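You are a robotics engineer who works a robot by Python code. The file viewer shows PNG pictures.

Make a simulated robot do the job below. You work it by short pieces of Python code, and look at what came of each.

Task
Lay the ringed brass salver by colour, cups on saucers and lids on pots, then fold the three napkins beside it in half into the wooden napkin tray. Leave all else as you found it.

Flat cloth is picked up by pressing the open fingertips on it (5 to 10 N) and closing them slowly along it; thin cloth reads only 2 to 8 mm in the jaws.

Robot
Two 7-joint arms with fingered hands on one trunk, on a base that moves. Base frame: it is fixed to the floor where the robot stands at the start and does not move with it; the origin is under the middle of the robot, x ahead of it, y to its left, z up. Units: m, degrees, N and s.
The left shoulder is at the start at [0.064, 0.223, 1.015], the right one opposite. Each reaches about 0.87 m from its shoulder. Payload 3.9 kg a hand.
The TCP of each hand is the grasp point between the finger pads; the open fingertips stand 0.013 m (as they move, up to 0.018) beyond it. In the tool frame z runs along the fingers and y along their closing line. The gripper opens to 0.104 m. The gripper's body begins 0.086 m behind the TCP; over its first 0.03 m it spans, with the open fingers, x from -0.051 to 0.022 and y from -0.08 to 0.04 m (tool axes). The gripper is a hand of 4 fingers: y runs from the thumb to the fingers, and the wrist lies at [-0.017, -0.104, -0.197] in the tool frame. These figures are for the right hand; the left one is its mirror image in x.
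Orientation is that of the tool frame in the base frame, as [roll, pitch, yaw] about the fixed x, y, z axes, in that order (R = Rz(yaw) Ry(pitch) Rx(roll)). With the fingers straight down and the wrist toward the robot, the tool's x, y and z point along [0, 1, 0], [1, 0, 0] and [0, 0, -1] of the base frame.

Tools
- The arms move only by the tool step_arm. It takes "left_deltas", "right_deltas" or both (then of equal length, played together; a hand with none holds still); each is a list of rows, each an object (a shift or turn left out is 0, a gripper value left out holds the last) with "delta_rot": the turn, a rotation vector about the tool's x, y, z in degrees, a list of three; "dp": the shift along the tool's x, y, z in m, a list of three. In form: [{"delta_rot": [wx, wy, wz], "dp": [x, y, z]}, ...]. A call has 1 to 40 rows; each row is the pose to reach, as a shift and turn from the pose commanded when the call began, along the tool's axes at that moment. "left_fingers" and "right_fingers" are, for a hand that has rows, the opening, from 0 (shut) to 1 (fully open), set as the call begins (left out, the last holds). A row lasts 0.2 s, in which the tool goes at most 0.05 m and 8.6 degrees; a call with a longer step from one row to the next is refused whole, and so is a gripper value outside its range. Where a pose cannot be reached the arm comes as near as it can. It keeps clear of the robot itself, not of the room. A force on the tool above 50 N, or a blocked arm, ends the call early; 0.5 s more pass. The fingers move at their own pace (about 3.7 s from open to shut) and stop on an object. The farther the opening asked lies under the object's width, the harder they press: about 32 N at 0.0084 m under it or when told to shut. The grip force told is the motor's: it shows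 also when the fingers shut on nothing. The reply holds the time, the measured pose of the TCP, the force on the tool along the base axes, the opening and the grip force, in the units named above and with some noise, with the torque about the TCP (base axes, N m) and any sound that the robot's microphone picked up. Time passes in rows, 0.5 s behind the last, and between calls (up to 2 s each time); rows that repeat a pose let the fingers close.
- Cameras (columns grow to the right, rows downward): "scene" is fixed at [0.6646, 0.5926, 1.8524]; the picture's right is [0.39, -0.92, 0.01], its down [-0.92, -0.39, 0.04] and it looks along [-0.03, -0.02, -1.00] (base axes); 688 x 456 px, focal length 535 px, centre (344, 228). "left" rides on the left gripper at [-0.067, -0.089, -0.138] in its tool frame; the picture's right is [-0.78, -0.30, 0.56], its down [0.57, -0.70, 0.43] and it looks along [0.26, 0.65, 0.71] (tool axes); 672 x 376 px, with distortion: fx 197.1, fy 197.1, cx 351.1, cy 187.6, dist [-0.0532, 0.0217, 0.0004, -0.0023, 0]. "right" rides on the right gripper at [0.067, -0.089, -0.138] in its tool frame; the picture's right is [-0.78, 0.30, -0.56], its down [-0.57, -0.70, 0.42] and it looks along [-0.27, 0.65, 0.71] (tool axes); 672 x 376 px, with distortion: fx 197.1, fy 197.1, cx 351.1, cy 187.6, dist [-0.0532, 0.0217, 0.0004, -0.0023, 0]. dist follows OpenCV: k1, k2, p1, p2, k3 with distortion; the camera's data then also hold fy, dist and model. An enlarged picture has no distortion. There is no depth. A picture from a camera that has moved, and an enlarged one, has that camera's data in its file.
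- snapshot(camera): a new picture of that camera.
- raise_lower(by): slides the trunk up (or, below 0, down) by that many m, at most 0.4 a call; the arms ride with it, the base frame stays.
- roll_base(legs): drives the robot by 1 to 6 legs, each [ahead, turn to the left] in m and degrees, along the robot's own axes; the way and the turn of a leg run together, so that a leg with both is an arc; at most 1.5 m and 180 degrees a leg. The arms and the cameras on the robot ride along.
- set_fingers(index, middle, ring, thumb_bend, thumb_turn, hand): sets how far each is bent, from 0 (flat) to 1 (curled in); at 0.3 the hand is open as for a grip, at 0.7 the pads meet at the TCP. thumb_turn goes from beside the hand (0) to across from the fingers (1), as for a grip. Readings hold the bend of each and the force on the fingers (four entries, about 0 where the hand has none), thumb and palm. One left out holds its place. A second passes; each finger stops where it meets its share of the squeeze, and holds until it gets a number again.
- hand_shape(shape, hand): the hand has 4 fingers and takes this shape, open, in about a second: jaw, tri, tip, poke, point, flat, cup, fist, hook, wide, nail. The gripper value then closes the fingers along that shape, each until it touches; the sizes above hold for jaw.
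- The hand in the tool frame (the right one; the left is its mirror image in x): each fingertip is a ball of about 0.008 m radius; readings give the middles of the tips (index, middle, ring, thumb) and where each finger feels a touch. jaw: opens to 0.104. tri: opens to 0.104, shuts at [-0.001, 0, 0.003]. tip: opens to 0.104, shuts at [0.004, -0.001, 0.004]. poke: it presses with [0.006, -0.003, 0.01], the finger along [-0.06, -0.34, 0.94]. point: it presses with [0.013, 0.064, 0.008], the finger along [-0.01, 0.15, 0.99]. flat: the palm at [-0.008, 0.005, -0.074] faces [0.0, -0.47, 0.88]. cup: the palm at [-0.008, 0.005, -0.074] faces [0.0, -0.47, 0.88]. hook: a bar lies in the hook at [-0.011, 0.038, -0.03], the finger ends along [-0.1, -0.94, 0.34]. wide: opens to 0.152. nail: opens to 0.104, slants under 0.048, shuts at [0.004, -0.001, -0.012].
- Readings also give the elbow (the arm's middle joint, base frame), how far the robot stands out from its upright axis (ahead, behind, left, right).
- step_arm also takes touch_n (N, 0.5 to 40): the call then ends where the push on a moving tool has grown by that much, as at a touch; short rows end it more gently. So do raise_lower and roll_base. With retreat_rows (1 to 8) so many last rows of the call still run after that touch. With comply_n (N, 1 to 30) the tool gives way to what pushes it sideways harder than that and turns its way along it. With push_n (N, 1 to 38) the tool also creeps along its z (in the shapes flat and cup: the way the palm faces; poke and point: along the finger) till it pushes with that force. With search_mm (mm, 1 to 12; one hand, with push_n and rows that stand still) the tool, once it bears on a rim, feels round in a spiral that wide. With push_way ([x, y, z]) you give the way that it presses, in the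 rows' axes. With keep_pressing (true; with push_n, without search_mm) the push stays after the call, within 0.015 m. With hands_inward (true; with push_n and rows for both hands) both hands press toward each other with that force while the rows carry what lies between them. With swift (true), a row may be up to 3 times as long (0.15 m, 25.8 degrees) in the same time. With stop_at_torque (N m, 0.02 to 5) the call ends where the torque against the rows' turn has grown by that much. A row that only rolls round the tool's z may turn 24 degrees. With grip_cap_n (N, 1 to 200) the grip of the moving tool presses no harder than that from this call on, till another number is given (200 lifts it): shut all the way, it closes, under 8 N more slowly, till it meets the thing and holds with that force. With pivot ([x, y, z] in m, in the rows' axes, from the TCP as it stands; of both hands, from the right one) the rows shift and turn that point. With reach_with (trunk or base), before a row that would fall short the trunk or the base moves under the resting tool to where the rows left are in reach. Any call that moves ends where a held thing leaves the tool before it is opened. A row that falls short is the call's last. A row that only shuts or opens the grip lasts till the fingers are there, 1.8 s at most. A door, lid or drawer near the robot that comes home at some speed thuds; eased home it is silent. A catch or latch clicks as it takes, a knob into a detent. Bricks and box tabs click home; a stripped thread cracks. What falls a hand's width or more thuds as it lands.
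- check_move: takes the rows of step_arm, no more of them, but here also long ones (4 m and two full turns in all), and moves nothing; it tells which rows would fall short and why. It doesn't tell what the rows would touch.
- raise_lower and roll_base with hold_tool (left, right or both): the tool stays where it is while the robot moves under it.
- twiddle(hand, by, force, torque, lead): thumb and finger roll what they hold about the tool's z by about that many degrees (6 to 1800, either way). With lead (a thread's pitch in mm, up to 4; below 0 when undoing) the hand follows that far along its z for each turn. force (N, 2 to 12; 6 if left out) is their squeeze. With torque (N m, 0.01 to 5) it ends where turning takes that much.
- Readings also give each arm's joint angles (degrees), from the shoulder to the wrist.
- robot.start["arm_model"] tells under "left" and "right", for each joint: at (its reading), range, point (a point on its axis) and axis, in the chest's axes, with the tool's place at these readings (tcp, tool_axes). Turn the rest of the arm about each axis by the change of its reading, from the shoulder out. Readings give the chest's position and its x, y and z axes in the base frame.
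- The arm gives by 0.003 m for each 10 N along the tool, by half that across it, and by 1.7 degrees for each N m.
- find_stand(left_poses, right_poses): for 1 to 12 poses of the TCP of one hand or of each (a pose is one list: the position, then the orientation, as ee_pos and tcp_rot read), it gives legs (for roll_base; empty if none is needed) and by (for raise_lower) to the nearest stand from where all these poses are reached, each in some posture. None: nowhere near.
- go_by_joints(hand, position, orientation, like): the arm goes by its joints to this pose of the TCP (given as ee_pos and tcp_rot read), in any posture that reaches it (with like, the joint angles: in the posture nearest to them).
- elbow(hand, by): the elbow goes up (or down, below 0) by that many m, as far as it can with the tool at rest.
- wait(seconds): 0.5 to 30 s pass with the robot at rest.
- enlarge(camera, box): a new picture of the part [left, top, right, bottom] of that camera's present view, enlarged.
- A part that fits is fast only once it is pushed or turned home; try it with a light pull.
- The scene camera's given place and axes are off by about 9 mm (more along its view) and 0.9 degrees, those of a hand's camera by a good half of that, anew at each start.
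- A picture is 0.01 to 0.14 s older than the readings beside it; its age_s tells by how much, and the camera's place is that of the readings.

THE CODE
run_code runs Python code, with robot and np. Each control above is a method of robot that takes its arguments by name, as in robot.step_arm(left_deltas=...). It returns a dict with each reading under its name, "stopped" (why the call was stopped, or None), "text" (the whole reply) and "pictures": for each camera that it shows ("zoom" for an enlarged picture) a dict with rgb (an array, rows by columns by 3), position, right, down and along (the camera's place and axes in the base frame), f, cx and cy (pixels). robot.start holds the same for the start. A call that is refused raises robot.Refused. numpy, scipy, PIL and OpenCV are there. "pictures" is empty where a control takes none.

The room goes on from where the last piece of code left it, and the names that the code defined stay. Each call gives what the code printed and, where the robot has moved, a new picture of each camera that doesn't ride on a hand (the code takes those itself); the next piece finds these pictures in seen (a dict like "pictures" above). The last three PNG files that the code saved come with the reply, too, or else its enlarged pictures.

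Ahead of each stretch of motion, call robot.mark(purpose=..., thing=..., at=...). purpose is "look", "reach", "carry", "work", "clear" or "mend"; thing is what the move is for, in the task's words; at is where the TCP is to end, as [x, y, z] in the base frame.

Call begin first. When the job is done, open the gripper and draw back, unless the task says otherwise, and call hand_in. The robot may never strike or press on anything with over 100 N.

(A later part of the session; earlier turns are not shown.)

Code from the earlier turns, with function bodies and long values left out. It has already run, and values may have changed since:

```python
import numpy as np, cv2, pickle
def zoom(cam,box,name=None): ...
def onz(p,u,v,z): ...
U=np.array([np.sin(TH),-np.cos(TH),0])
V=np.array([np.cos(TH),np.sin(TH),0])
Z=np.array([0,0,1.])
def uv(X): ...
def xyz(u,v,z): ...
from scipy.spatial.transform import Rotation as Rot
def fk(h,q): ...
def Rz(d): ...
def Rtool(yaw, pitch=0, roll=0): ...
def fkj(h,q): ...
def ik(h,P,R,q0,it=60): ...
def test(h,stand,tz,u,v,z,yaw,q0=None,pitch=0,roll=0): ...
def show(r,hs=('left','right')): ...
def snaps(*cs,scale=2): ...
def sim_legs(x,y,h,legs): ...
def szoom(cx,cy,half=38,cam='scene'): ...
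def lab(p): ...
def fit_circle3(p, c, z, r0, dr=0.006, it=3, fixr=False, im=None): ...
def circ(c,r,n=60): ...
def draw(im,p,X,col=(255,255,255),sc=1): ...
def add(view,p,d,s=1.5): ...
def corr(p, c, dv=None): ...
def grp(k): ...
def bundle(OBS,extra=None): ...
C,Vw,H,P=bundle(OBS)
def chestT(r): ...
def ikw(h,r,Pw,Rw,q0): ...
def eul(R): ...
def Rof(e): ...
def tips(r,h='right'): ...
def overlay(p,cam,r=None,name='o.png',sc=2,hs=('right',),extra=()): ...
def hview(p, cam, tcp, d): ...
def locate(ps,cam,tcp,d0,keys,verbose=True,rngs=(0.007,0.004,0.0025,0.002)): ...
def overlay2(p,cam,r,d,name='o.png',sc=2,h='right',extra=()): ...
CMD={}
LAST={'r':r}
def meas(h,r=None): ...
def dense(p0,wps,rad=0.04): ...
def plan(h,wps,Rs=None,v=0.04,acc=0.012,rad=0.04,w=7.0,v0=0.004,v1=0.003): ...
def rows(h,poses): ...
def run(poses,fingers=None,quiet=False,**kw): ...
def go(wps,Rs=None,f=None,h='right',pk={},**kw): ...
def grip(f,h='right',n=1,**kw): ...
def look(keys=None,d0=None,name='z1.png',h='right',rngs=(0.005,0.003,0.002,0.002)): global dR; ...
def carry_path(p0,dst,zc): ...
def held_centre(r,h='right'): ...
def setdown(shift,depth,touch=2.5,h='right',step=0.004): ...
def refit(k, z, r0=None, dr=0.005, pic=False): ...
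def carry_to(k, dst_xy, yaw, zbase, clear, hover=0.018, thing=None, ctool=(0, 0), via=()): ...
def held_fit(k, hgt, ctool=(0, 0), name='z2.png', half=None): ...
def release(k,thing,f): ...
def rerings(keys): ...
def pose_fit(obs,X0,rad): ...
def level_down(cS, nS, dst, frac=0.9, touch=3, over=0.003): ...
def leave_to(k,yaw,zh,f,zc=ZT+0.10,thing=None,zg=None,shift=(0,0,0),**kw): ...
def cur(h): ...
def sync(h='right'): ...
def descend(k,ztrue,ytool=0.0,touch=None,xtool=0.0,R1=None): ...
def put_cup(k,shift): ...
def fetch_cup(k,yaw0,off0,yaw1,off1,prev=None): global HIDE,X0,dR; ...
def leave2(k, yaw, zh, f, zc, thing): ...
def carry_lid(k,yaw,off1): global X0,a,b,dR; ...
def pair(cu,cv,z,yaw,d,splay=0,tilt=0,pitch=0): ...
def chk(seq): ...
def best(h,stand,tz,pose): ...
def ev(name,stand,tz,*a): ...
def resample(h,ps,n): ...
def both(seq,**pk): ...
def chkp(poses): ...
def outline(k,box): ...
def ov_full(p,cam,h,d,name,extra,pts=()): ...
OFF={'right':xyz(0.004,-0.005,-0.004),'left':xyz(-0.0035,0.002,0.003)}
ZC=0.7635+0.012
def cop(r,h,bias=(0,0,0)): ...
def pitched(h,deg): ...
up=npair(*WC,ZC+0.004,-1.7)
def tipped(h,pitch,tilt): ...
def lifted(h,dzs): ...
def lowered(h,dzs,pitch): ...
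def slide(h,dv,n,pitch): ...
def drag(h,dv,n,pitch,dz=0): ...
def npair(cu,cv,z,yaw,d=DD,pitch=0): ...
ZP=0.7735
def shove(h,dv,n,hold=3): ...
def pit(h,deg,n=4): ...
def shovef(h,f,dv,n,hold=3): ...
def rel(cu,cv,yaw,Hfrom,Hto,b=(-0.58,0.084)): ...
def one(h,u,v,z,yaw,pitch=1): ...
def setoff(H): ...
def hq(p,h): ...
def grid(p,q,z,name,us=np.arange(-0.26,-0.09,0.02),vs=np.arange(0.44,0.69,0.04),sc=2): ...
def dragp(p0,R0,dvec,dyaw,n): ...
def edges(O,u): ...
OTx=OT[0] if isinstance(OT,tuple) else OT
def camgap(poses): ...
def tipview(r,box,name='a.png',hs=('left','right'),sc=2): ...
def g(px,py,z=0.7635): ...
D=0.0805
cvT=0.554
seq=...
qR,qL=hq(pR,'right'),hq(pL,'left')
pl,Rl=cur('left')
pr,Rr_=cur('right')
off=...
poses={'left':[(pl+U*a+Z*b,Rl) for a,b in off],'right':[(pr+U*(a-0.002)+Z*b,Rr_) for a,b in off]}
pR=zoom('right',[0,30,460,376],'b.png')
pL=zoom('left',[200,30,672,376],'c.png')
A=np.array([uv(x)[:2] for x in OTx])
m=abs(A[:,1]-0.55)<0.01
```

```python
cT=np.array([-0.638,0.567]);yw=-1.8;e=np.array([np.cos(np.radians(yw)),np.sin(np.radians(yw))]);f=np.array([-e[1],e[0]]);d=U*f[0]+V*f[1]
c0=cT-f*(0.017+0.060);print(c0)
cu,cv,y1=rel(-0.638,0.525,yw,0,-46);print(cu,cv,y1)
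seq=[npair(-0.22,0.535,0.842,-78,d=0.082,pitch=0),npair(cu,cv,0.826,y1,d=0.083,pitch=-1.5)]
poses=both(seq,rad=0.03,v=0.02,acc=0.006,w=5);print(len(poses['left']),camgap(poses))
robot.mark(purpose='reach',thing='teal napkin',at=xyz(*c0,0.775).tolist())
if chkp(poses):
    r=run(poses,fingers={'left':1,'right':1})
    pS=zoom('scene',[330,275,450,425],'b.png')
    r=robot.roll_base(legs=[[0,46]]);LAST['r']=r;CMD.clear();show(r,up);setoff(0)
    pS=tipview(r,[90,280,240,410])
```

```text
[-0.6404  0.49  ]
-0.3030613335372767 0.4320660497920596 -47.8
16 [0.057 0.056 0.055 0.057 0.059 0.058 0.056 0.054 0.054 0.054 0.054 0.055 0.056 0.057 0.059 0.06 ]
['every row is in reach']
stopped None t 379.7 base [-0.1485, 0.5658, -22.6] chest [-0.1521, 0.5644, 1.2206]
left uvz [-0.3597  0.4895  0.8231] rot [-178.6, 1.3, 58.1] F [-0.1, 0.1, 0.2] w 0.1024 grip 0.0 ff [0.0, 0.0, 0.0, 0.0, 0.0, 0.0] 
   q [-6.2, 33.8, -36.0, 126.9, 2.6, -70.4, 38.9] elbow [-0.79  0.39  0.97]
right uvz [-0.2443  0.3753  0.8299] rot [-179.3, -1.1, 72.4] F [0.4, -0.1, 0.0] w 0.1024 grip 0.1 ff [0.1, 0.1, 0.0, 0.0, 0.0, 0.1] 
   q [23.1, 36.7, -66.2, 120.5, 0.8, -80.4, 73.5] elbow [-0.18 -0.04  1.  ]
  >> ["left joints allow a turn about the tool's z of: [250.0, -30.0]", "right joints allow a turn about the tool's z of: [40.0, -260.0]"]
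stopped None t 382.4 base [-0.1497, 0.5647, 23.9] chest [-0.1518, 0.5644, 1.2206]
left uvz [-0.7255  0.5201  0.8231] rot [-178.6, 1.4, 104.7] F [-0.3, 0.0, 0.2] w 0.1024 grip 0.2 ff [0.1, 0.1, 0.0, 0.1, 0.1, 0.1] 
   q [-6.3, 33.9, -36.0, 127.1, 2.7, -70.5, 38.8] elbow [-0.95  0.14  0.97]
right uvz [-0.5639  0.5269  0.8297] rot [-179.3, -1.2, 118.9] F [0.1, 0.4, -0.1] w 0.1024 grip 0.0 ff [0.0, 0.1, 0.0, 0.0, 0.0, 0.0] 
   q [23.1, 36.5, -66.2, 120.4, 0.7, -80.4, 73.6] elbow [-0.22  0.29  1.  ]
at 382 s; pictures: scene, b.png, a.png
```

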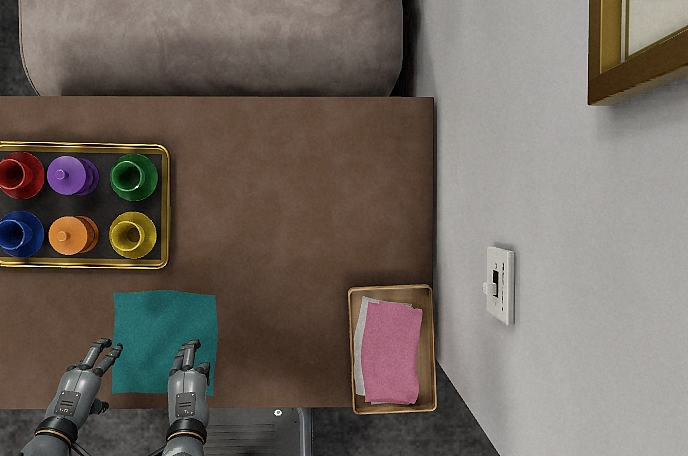

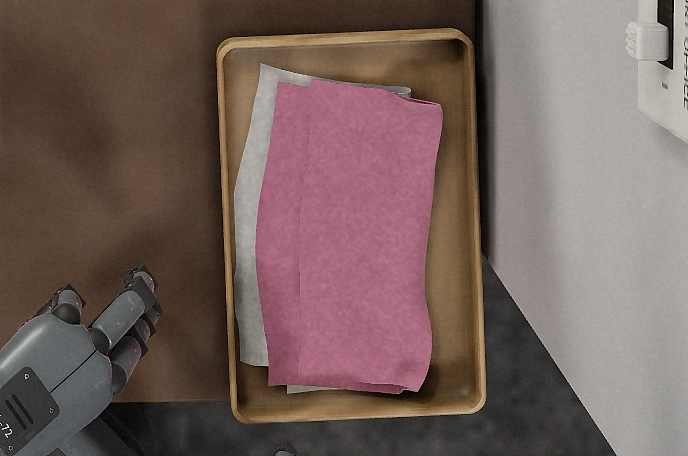

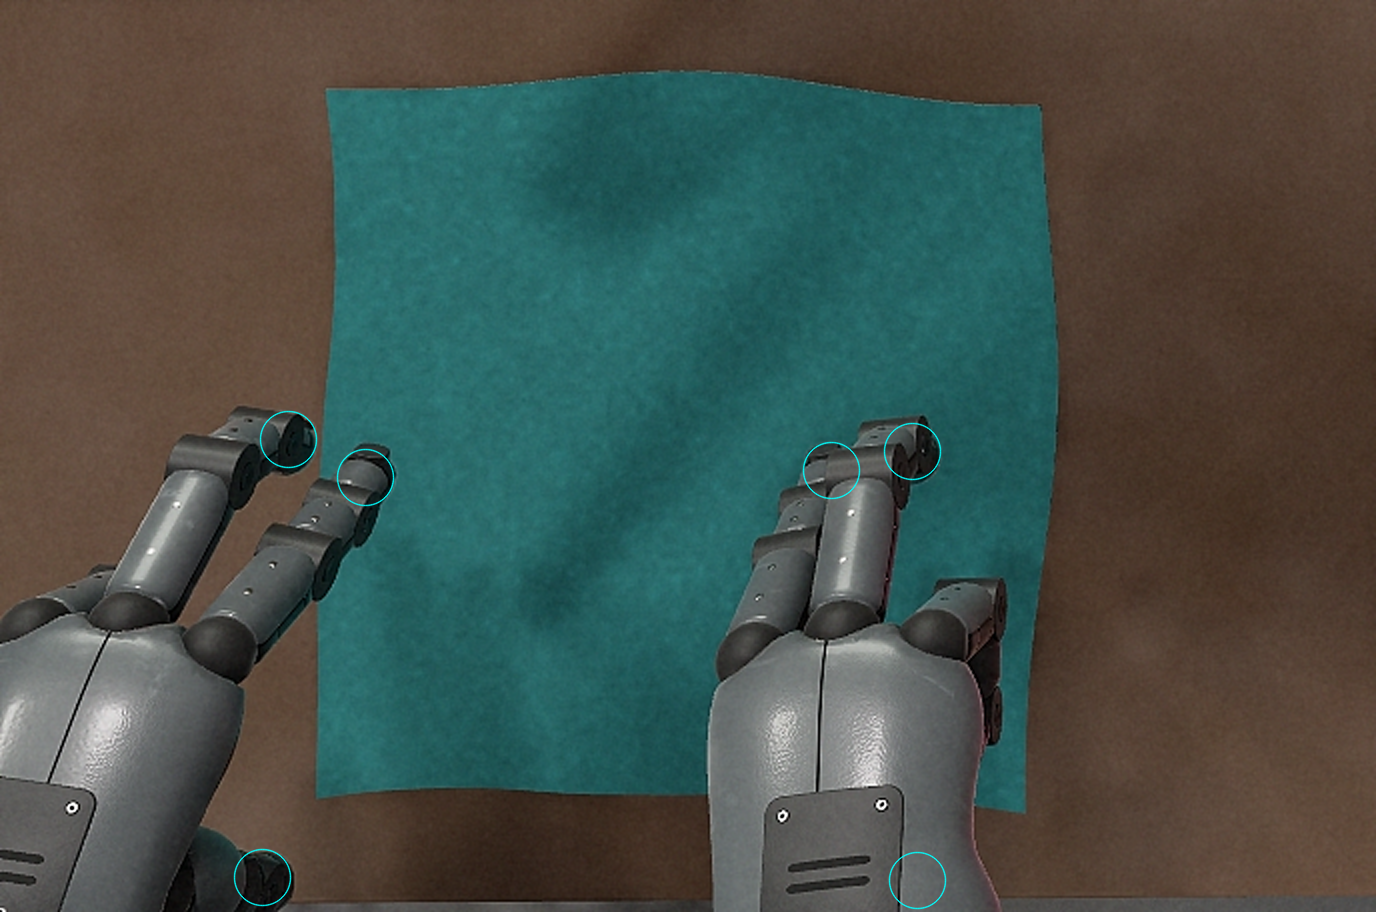

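```python
seq=[npair(*(c0+f*0.002),0.795,yw,d=0.083,pitch=-1.5),npair(*c0,ZP+0.005,yw,d=0.083,pitch=-1.5)]
poses=both(seq,rad=0.01,v=0.015,acc=0.006)
if chkp(poses):
    r=run(poses,quiet=True)
    robot.mark(purpose='work',thing='teal napkin',at=xyz(*(c0+f*0.034),0.774).tolist())
    r=run({h:[(cur(h)[0]-Z*0.001,cur(h)[1])]*5+[(cur(h)[0]-Z*0.001+d*0.034*(i+1)/12,cur(h)[1]) for i in range(12)] for h in up},push_n=3)
    for h in up: print(h,[uv(t+OFF[h]) for t in tips(r,h)])
pS=tipview(r,[90,280,240,410])
pR=zoom('right',[150,30,480,280],'b.png');pL=zoom('left',[220,0,560,270],'c.png')
```

```text
['every row is in reach']
  >> ["left joints allow a turn about the tool's z of: [300.0, -30.0]", "right joints allow a turn about the tool's z of: [40.0, -80.0]"]
stopped None t 387.7 base [-0.1498, 0.5646, 23.9] chest [-0.1537, 0.5635, 1.2206]
left uvz [-0.7189  0.5227  0.7738] rot [-179.0, 1.3, 104.2] F [-2.8, -1.0, 4.4] w 0.1021 grip 0.0 ff [0.0, 0.0, 0.0, 0.1, 0.0, 0.1] 
   q [-7.0, 31.6, -38.5, 118.6, -1.1, -62.4, 39.4] elbow [-0.94  0.13  0.96]
right uvz [-0.5579  0.5259  0.7781] rot [-179.8, -1.2, 118.4] F [-1.9, -0.6, 3.0] w 0.1024 grip 0.1 ff [0.0, 0.0, 0.0, 0.1, 0.0, 0.0] 
   q [19.8, 35.6, -68.2, 112.9, -4.4, -72.8, 75.7] elbow [-0.22  0.27  0.99]
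  >> ["left joints allow a turn about the tool's z of: [250.0, -30.0]", "right joints allow a turn about the tool's z of: [40.0, -80.0]"]
left [array([-0.7009,  0.5765,  0.7726]), array([-0.7234,  0.5849,  0.7702]), array([-0.753 ,  0.5237,  0.8302]), array([-0.7301,  0.4668,  0.7769])]
right [array([-0.5733,  0.5751,  0.7699]), array([-0.5507,  0.5793,  0.7698]), array([-0.5243,  0.5159,  0.8272]), array([-0.5506,  0.4602,  0.7731])]
at 388 s; pictures: scene, a.png, b.png, c.png
```

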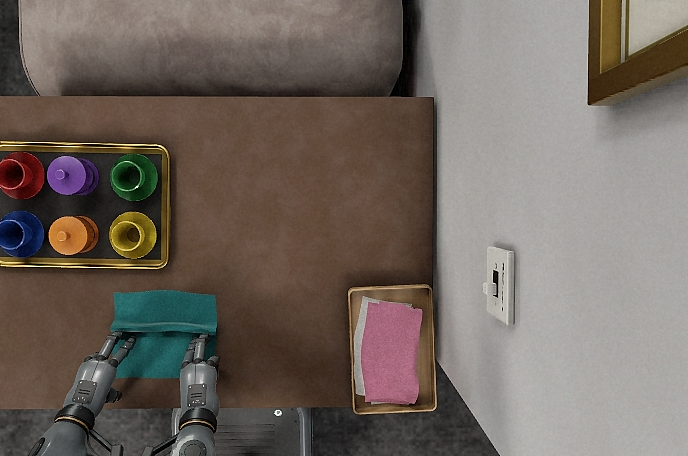

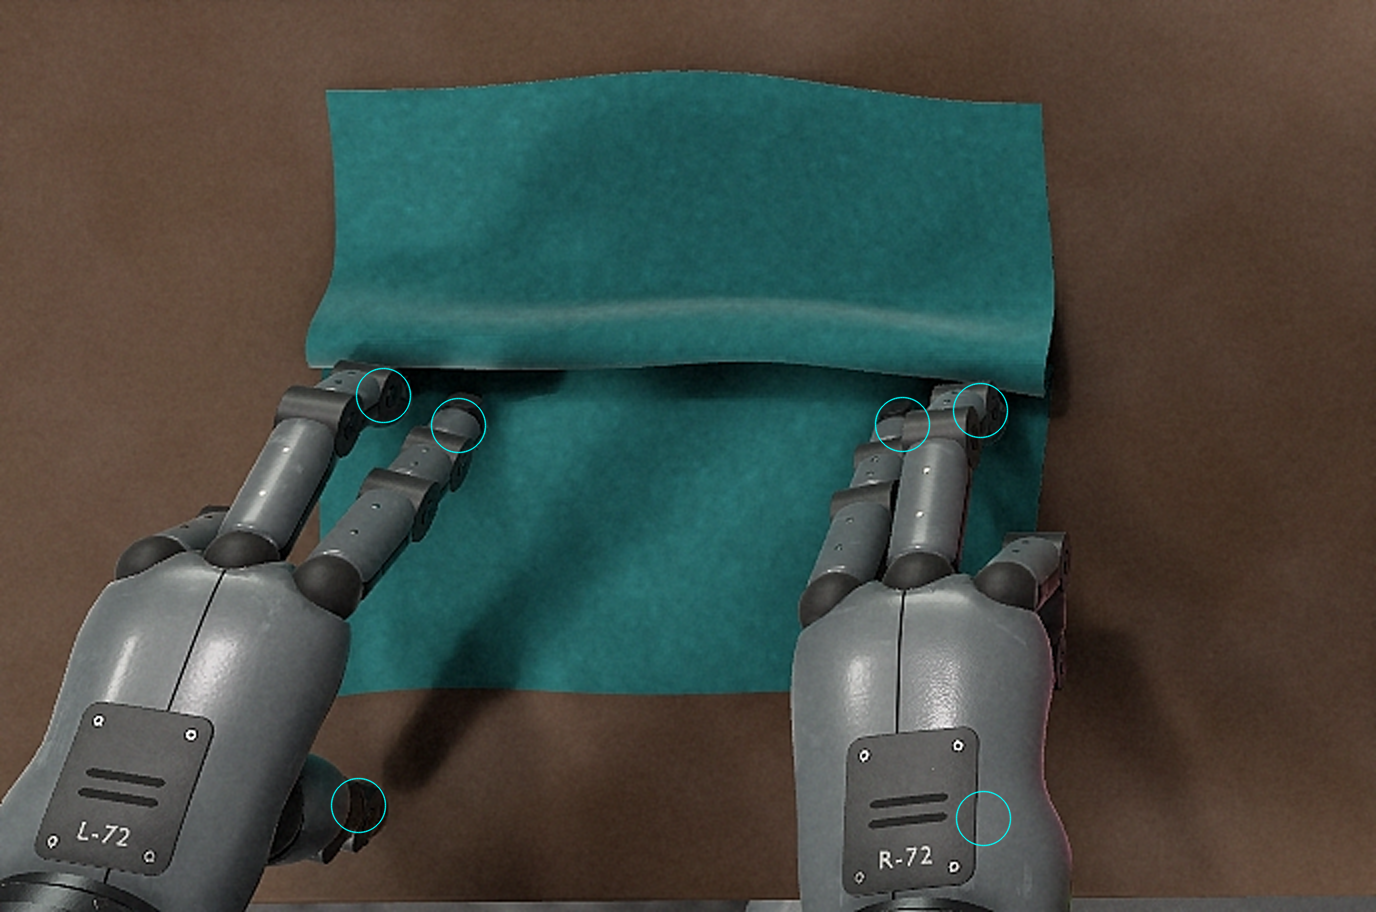

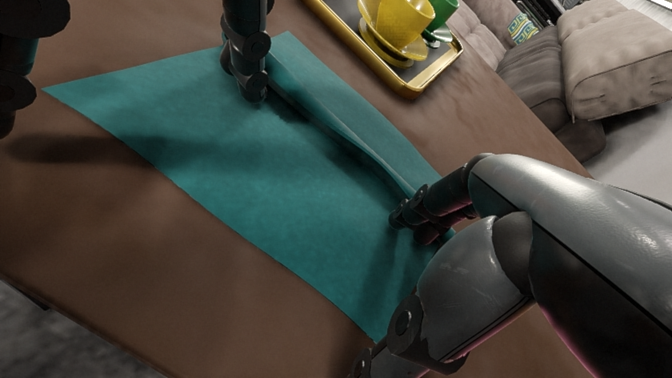

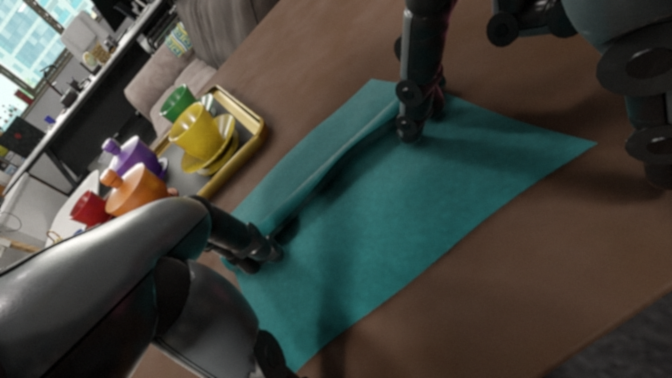

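```python
qS=corr(pS,C['S'])
print('L',g(400,90),g(400,690),g(390,367,0.778),g(400,290),'R',g(975,102),g(790,691),g(975,385,0.778),g(985,305),'edges',g(322,420),g(1050,420))
vL=0.592;vR=0.588;cT=np.array([-0.638,(vL+vR)/2]);yw=np.degrees(np.arctan2(vR-vL,0.164))
s1={h:(cur(h)[0]+Z*0.033-d*0.008,cur(h)[1]) for h in up}
s2=npair(*cT,ZC+0.031,yw,d=0.082,pitch=1.2);s3=npair(*cT,ZC+0.003,yw,d=0.082,pitch=1.2)
poses=both([s1,s2,s3],rad=0.012,v=0.013,acc=0.005);print(len(poses['left']))
robot.mark(purpose='reach',thing='teal napkin',at=xyz(*cT,0.777).tolist())
if chkp(poses):
    r=run(poses,fingers={'left':0.39,'right':0.39})
    for h in up: print(h,[uv(t+OFF[h]) for t in tips(r,h)])
pS=tipview(r,[90,280,240,410])
pR=zoom('right',[150,30,480,280],'b.png');pL=zoom('left',[220,30,560,300],'c.png')
```

```text
L [-0.7196  0.6727  0.7635] [-0.7228  0.4962  0.7635] [-0.7181  0.5949  0.778 ] [-0.7207  0.6141  0.7635] R [-0.5528  0.6683  0.7635] [-0.6091  0.495   0.7635] [-0.5503  0.5886  0.778 ] [-0.5507  0.6087  0.7635] edges [-0.744   0.576   0.7635] [-0.5321  0.5747  0.7635]
12
['every row is in reach']
stopped None t 390.7 base [-0.1497, 0.5646, 23.9] chest [-0.1517, 0.5644, 1.2211]
left uvz [-0.7172  0.5884  0.7755] rot [178.9, 1.1, 104.5] F [-0.3, 0.3, 0.2] w 0.041 grip 0.2 ff [0.0, 0.0, 0.0, 0.1, 0.0, 0.0] 
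   q [2.0, 28.2, -36.8, 109.2, 2.2, -60.4, 37.8] elbow [-0.92  0.18  0.96]
right uvz [-0.5575  0.5937  0.7819] rot [178.3, -1.0, 118.3] F [0.2, 0.1, 0.1] w 0.0406 grip 0.2 ff [0.0, 0.1, 0.0, 0.0, 0.1, 0.1] 
   q [25.4, 32.6, -64.6, 103.8, 0.0, -68.2, 72.4] elbow [-0.24  0.3   1.  ]
  >> ["left joints allow a turn about the tool's z of: [230.0, -30.0]", "right joints allow a turn about the tool's z of: [40.0, -70.0]"]
left [array([-0.7063,  0.6171,  0.7759]), array([-0.7257,  0.6213,  0.7762]), array([-0.7514,  0.5873,  0.8318]), array([-0.7235,  0.5633,  0.7745])]
right [array([-0.5672,  0.6149,  0.7747]), array([-0.5474,  0.6164,  0.7747]), array([-0.524 ,  0.5819,  0.8308]), array([-0.5532,  0.5588,  0.7742])]
at 391 s; pictures: scene, a.png, b.png, c.png
```

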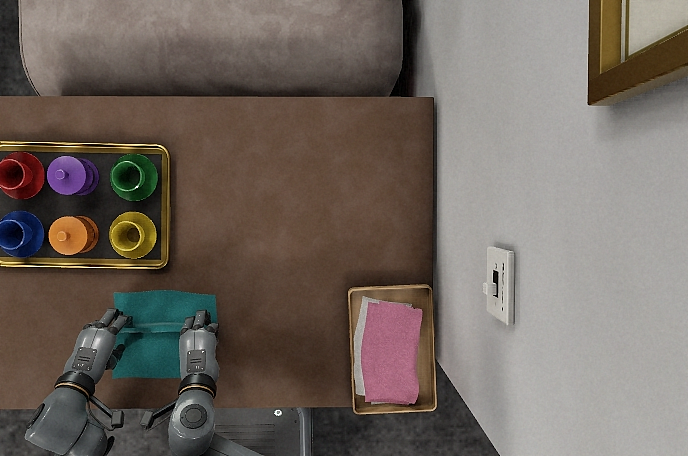

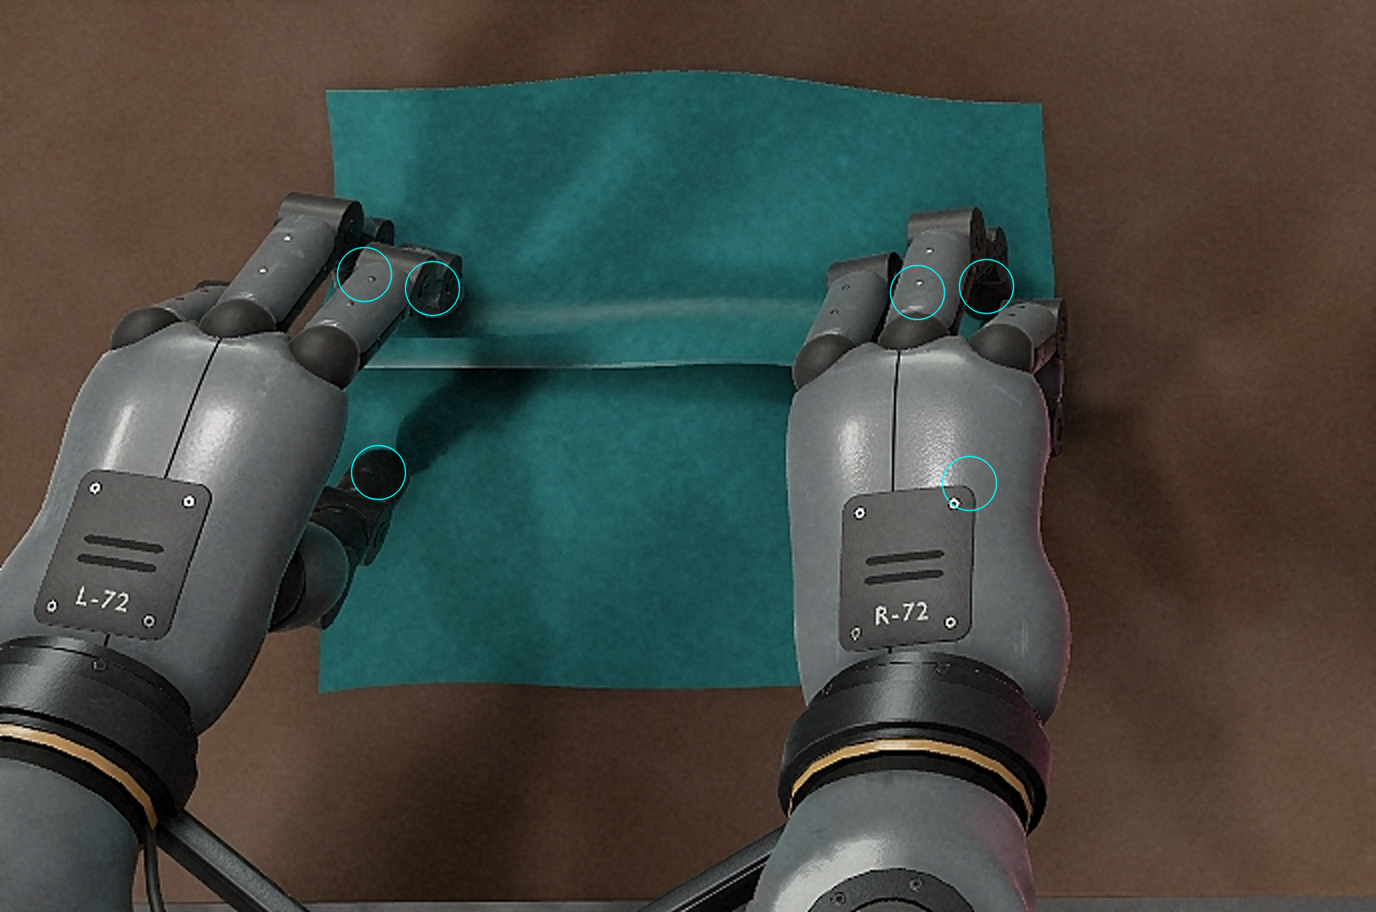

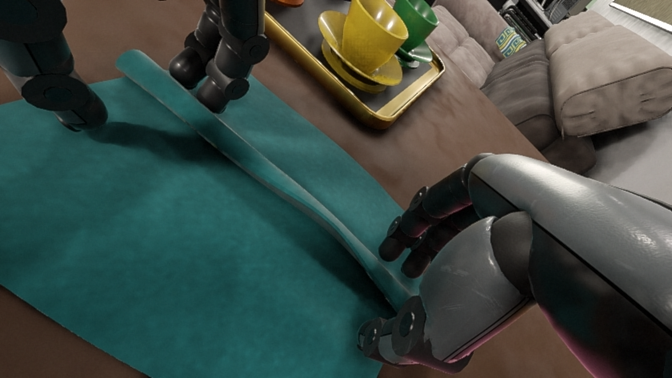

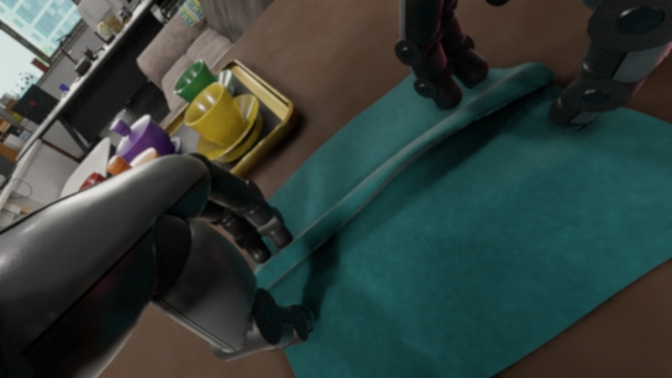

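```python
robot.mark(purpose='work',thing='teal napkin',at=xyz(*cT,0.775).tolist())
T0={h:np.array(r[h+'_ft_torque']) for h in up}
poses={h:[(p-Z*0.002,R) for p,R in pit(h,dp_,5)] for h,dp_ in (('left',-1.3),('right',-0.7))}
r=run(poses,push_n=5)
for h in up: print(h,cop(r,h,T0[h]),[uv(t+OFF[h]) for t in tips(r,h)])
r=run({h:[cur(h)]*8 for h in up},fingers={'left':0,'right':0},push_n=5)
for h in up: print(h,[uv(t+OFF[h]) for t in tips(r,h)])
pS=tipview(r,[90,280,240,410])
pR=zoom('right',[150,30,480,280],'b.png');pL=zoom('left',[220,30,560,300],'c.png')
```

```text
stopped None t 392.2 base [-0.1497, 0.5646, 23.9] chest [-0.1527, 0.5639, 1.2211]
left uvz [-0.7169  0.5881  0.7719] rot [179.8, 1.3, 104.5] F [0.1, 0.8, 6.2] w 0.0406 grip 0.0 ff [0.0, 0.1, 0.0, 0.0, 0.1, 0.0] 
   q [2.5, 28.0, -36.8, 108.3, 3.1, -60.8, 37.6] elbow [-0.92  0.18  0.96]
right uvz [-0.5579  0.5935  0.7777] rot [178.8, -1.1, 118.4] F [0.3, -0.2, 4.2] w 0.041 grip 0.1 ff [0.1, 0.1, 0.1, 0.1, 0.0, 0.0] 
   q [25.5, 32.2, -64.5, 102.9, 0.6, -67.7, 72.1] elbow [-0.24  0.3   1.  ]
  >> ["left joints allow a turn about the tool's z of: [230.0, -30.0]", "right joints allow a turn about the tool's z of: [40.0, -70.0]"]
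left [ 0.0057 -0.0154] [array([-0.706 ,  0.6167,  0.7719]), array([-0.726 ,  0.6199,  0.7708]), array([-0.7511,  0.5878,  0.8282]), array([-0.7232,  0.5629,  0.7713])]
right [-0.0131 -0.0297] [array([-0.5676,  0.6145,  0.7703]), array([-0.5478,  0.6161,  0.7703]), array([-0.5243,  0.5821,  0.8267]), array([-0.5535,  0.5585,  0.7703])]
stopped None t 396.8 base [-0.1497, 0.5647, 23.9] chest [-0.153, 0.5639, 1.2212]
left uvz [-0.7166  0.5875  0.7712] rot [179.8, 1.3, 104.5] F [-0.1, 0.1, 5.6] w 0.0 grip 32.0 ff [0.0, 0.1, 0.0, 0.1, 0.0, 0.0] 
   q [2.5, 27.9, -36.9, 108.2, 3.1, -60.8, 37.5] elbow [-0.92  0.18  0.96]
right uvz [-0.5584  0.5931  0.7782] rot [178.6, -1.2, 118.5] F [-0.2, 0.7, 5.2] w 0.0 grip 31.8 ff [0.0, 0.0, 0.1, 0.0, 0.0, 0.0] 
   q [25.2, 32.3, -64.5, 103.0, 0.2, -67.4, 72.2] elbow [-0.24  0.3   1.  ]
  >> ["left joints allow a turn about the tool's z of: [230.0, -30.0]", "right joints allow a turn about the tool's z of: [40.0, -70.0]"]
left [array([-0.7115,  0.5904,  0.7715]), array([-0.7294,  0.5962,  0.7729]), array([-0.7508,  0.59  ,  0.8378]), array([-0.7217,  0.5891,  0.7736])]
right [array([-0.5631,  0.584 ,  0.7717]), array([-0.546 ,  0.5861,  0.771 ]), array([-0.5253,  0.5835,  0.8388]), array([-0.5559,  0.5783,  0.7729])]
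at 397 s; pictures: scene, a.png, b.png, c.png
```

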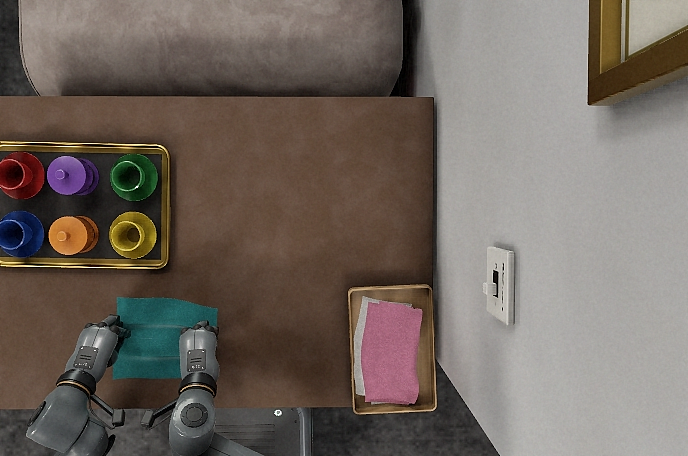

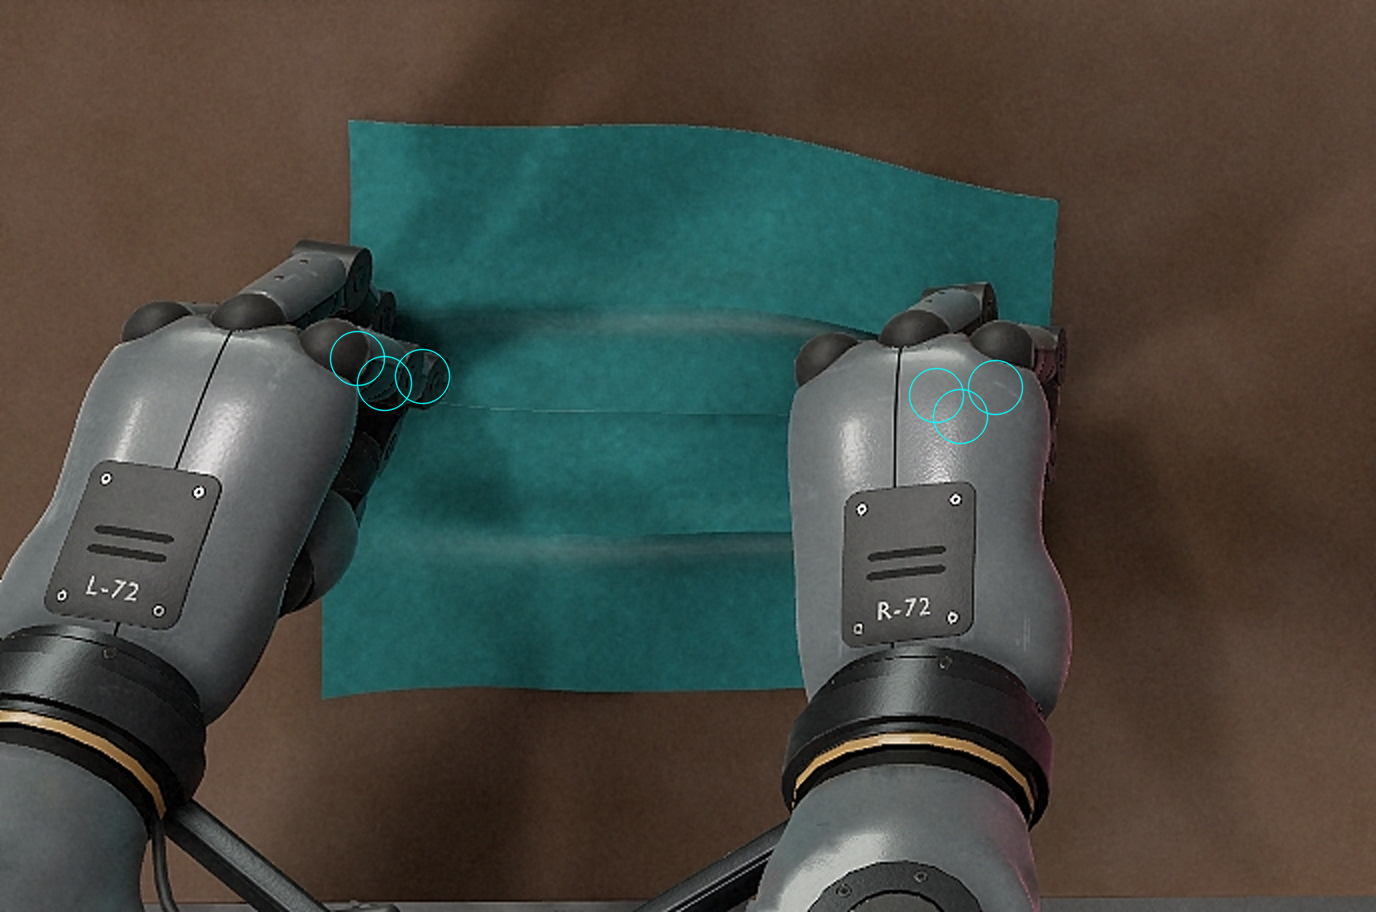

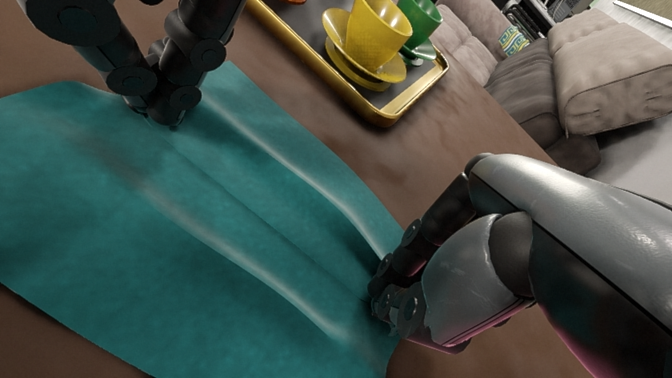

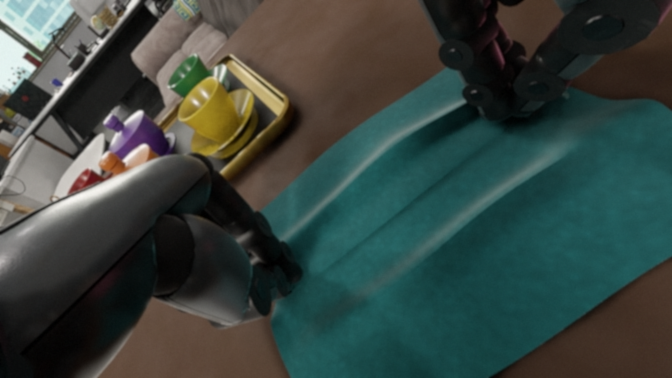

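```python
robot.mark(purpose='carry',thing='teal napkin',at=xyz(-0.15,0.555,0.80).tolist())
r=run({h:lifted(h,[0.004,0.010,0.018,0.027,0.033]) for h in up})
pS=tipview(r,[90,280,240,410])
pR=zoom('right',[100,30,480,330],'b.png');pL=zoom('left',[220,30,600,330],'c.png')
```

```text
stopped None t 398.2 base [-0.1498, 0.5646, 23.9] chest [-0.1518, 0.5644, 1.2211]
left uvz [-0.717   0.588   0.8012] rot [-180.0, 1.3, 104.5] F [-0.2, 0.0, 0.2] w 0.0 grip 32.5 ff [0.0, 0.0, 0.1, 0.0, 0.0, 0.1] 
   q [3.2, 28.7, -35.6, 112.9, 5.0, -65.8, 36.8] elbow [-0.93  0.19  0.96]
right uvz [-0.5578  0.5935  0.8085] rot [178.7, -1.1, 118.4] F [0.2, 0.1, -0.5] w 0.0 grip 32.2 ff [0.0, 0.0, 0.0, 0.0, 0.0, 0.0] 
   q [26.0, 33.2, -62.5, 107.8, 2.5, -71.9, 70.3] elbow [-0.23  0.3   1.  ]
  >> ["left joints allow a turn about the tool's z of: [230.0, -30.0]", "right joints allow a turn about the tool's z of: [40.0, -240.0]"]
at 398 s; pictures: scene, a.png, b.png, c.png
```

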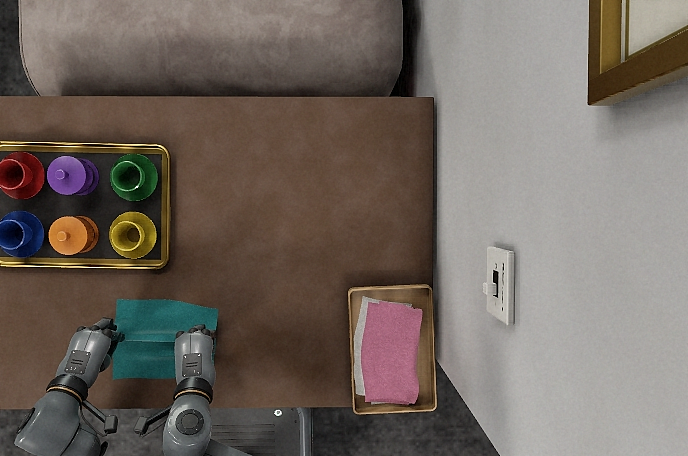

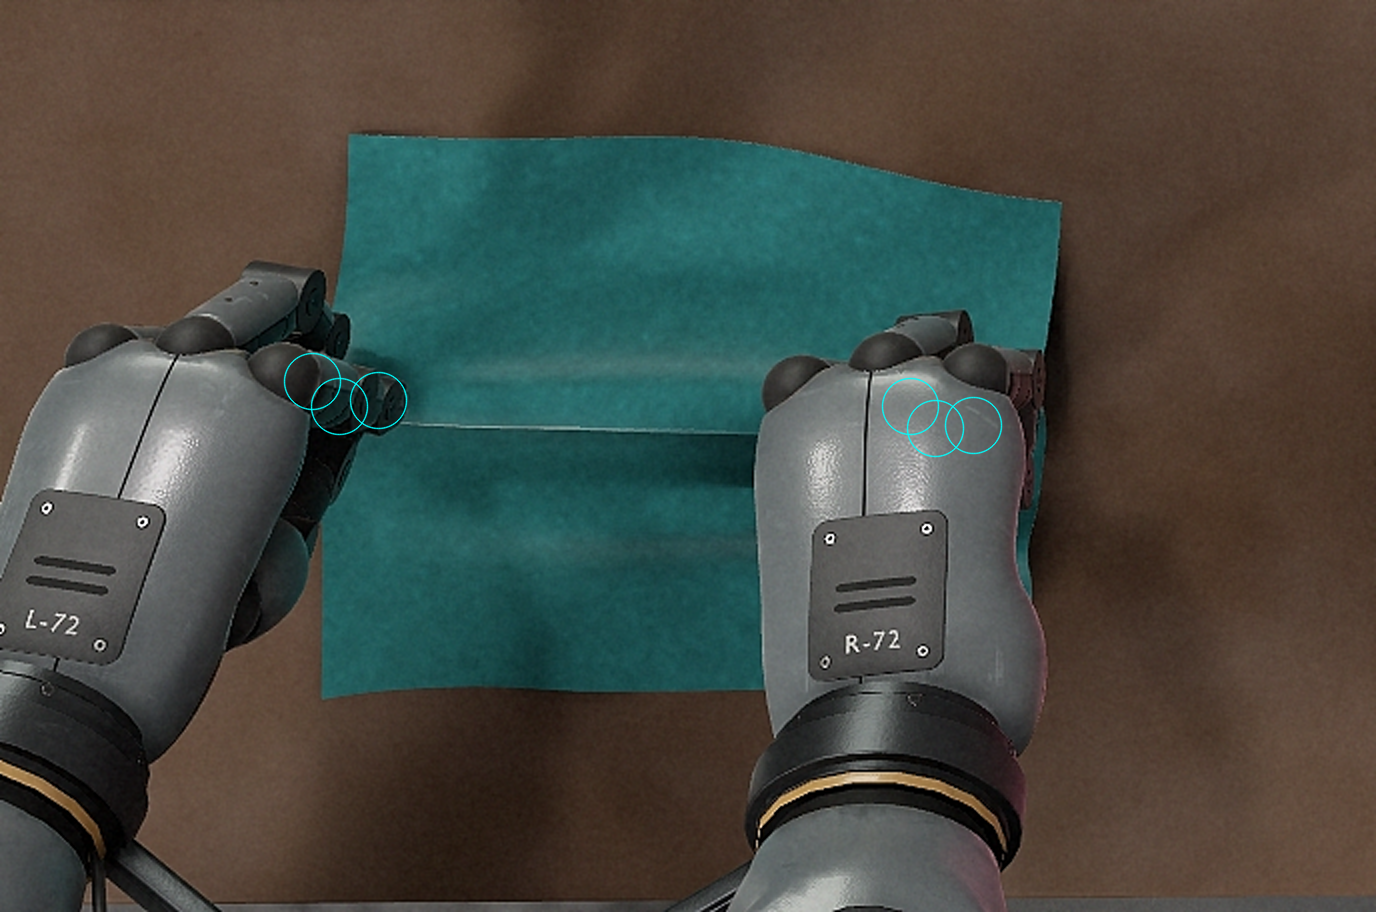

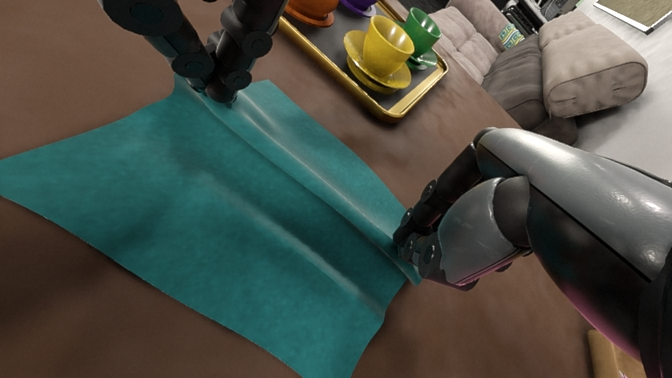

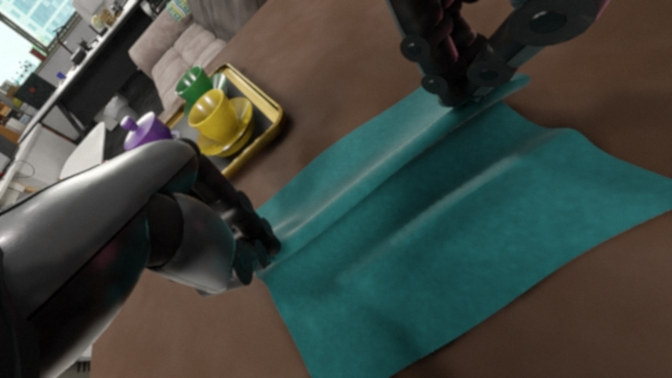

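```python
pL=zoom('left',[400,40,672,250],'c.png');pR=zoom('right',[100,40,320,190],'b.png');pR2=zoom('right',[320,190,480,376],'a.png')
```

```text
at 398 s; pictures: c.png, b.png, a.png
```

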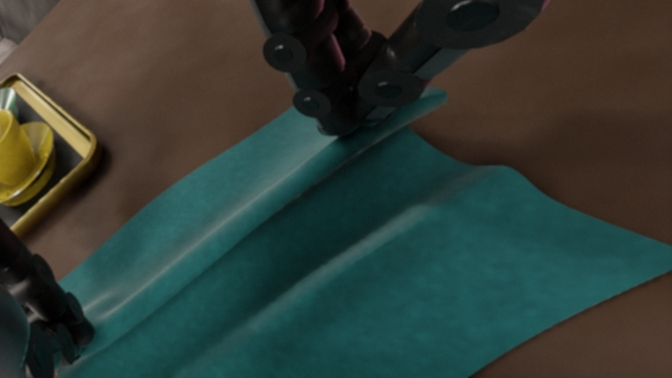

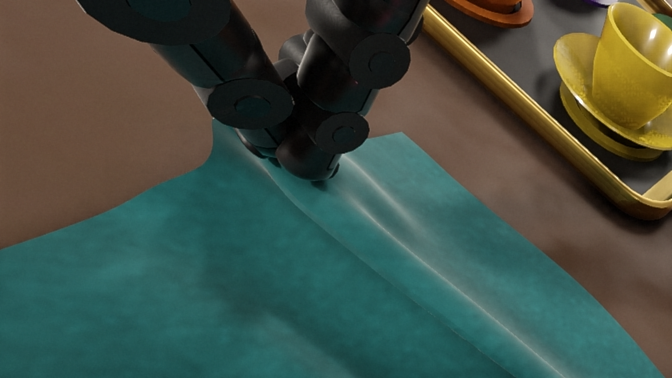

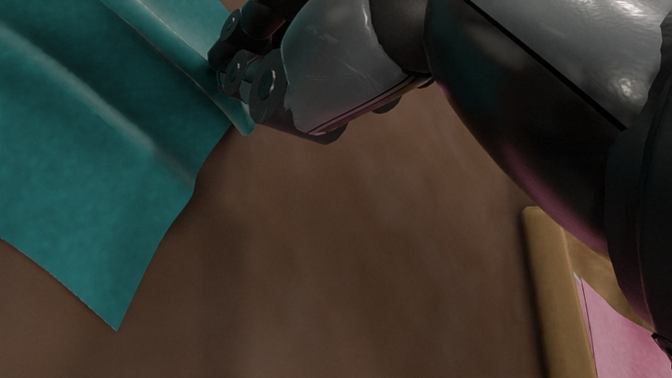

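```python
robot.mark(purpose='mend',thing='teal napkin',at=xyz(-0.638,0.58,0.78).tolist())
r=run({h:[(cur(h)[0]+d*a-Z*b,cur(h)[1]) for a,b in ((0.004,0.002),(0.010,0.006),(0.014,0.010))] for h in up},quiet=True)
L1=one('left',-0.717,0.589,0.80,0,pitch=-3.5);R1=one('right',-0.556,0.576,0.80,-6,pitch=-3.5)
poses={h:[cur(h)]*4+[(cur(h)[0]+(T[0]-cur(h)[0])*k/10+Z*0.008*np.sin(np.pi*k/10),Rot.from_matrix([cur(h)[1],T[1]]).mean([1-k/10+1e-6,k/10]).as_matrix()) for k in range(1,11)] for h,T in (('left',L1),('right',R1))}
print(camgap(poses))
r=run(poses,fingers={'left':1,'right':1})
for h in up: print(h,[uv(t+OFF[h]) for t in tips(r,h)])
pS=tipview(r,[90,280,240,410])
pR=zoom('right',[100,30,480,330],'b.png');pL=zoom('left',[220,30,600,330],'c.png')
```

```text
>> ["left joints allow a turn about the tool's z of: [220.0, -30.0]", "right joints allow a turn about the tool's z of: [40.0, -230.0]"]
[0.059 0.059 0.059 0.059 0.058 0.056 0.055 0.053 0.052 0.051 0.049 0.048 0.047 0.046]
stopped None t 403.7 base [-0.1498, 0.5646, 23.9] chest [-0.1518, 0.5644, 1.2203]
left uvz [-0.7145  0.5858  0.7969] rot [-176.4, 1.2, 106.2] F [-0.2, 0.4, 0.3] w 0.0963 grip 0.0 ff [0.1, 0.0, 0.0, 0.0, 0.0, 0.0] 
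   q [5.1, 27.3, -35.7, 111.5, 6.4, -70.2, 37.4] elbow [-0.92  0.2   0.96]
right uvz [-0.558   0.5818  0.8042] rot [-177.3, -1.1, 114.0] F [0.4, 0.5, -0.1] w 0.097 grip 0.0 ff [0.0, 0.1, 0.0, 0.0, 0.0, 0.0] 
   q [26.0, 31.5, -62.0, 107.9, 5.1, -77.3, 72.5] elbow [-0.24  0.3   1.  ]
  >> ["left joints allow a turn about the tool's z of: [230.0, -20.0]", "right joints allow a turn about the tool's z of: [30.0, -240.0]"]
left [array([-0.6984,  0.6437,  0.7932]), array([-0.7212,  0.649 ,  0.7919]), array([-0.7489,  0.5892,  0.8533]), array([-0.7241,  0.5295,  0.8025])]
right [array([-0.5683,  0.6342,  0.795 ]), array([-0.5464,  0.6354,  0.7933]), array([-0.5248,  0.572 ,  0.8535]), array([-0.5554,  0.516 ,  0.8022])]
at 405 s; pictures: scene, a.png, b.png, c.png
```

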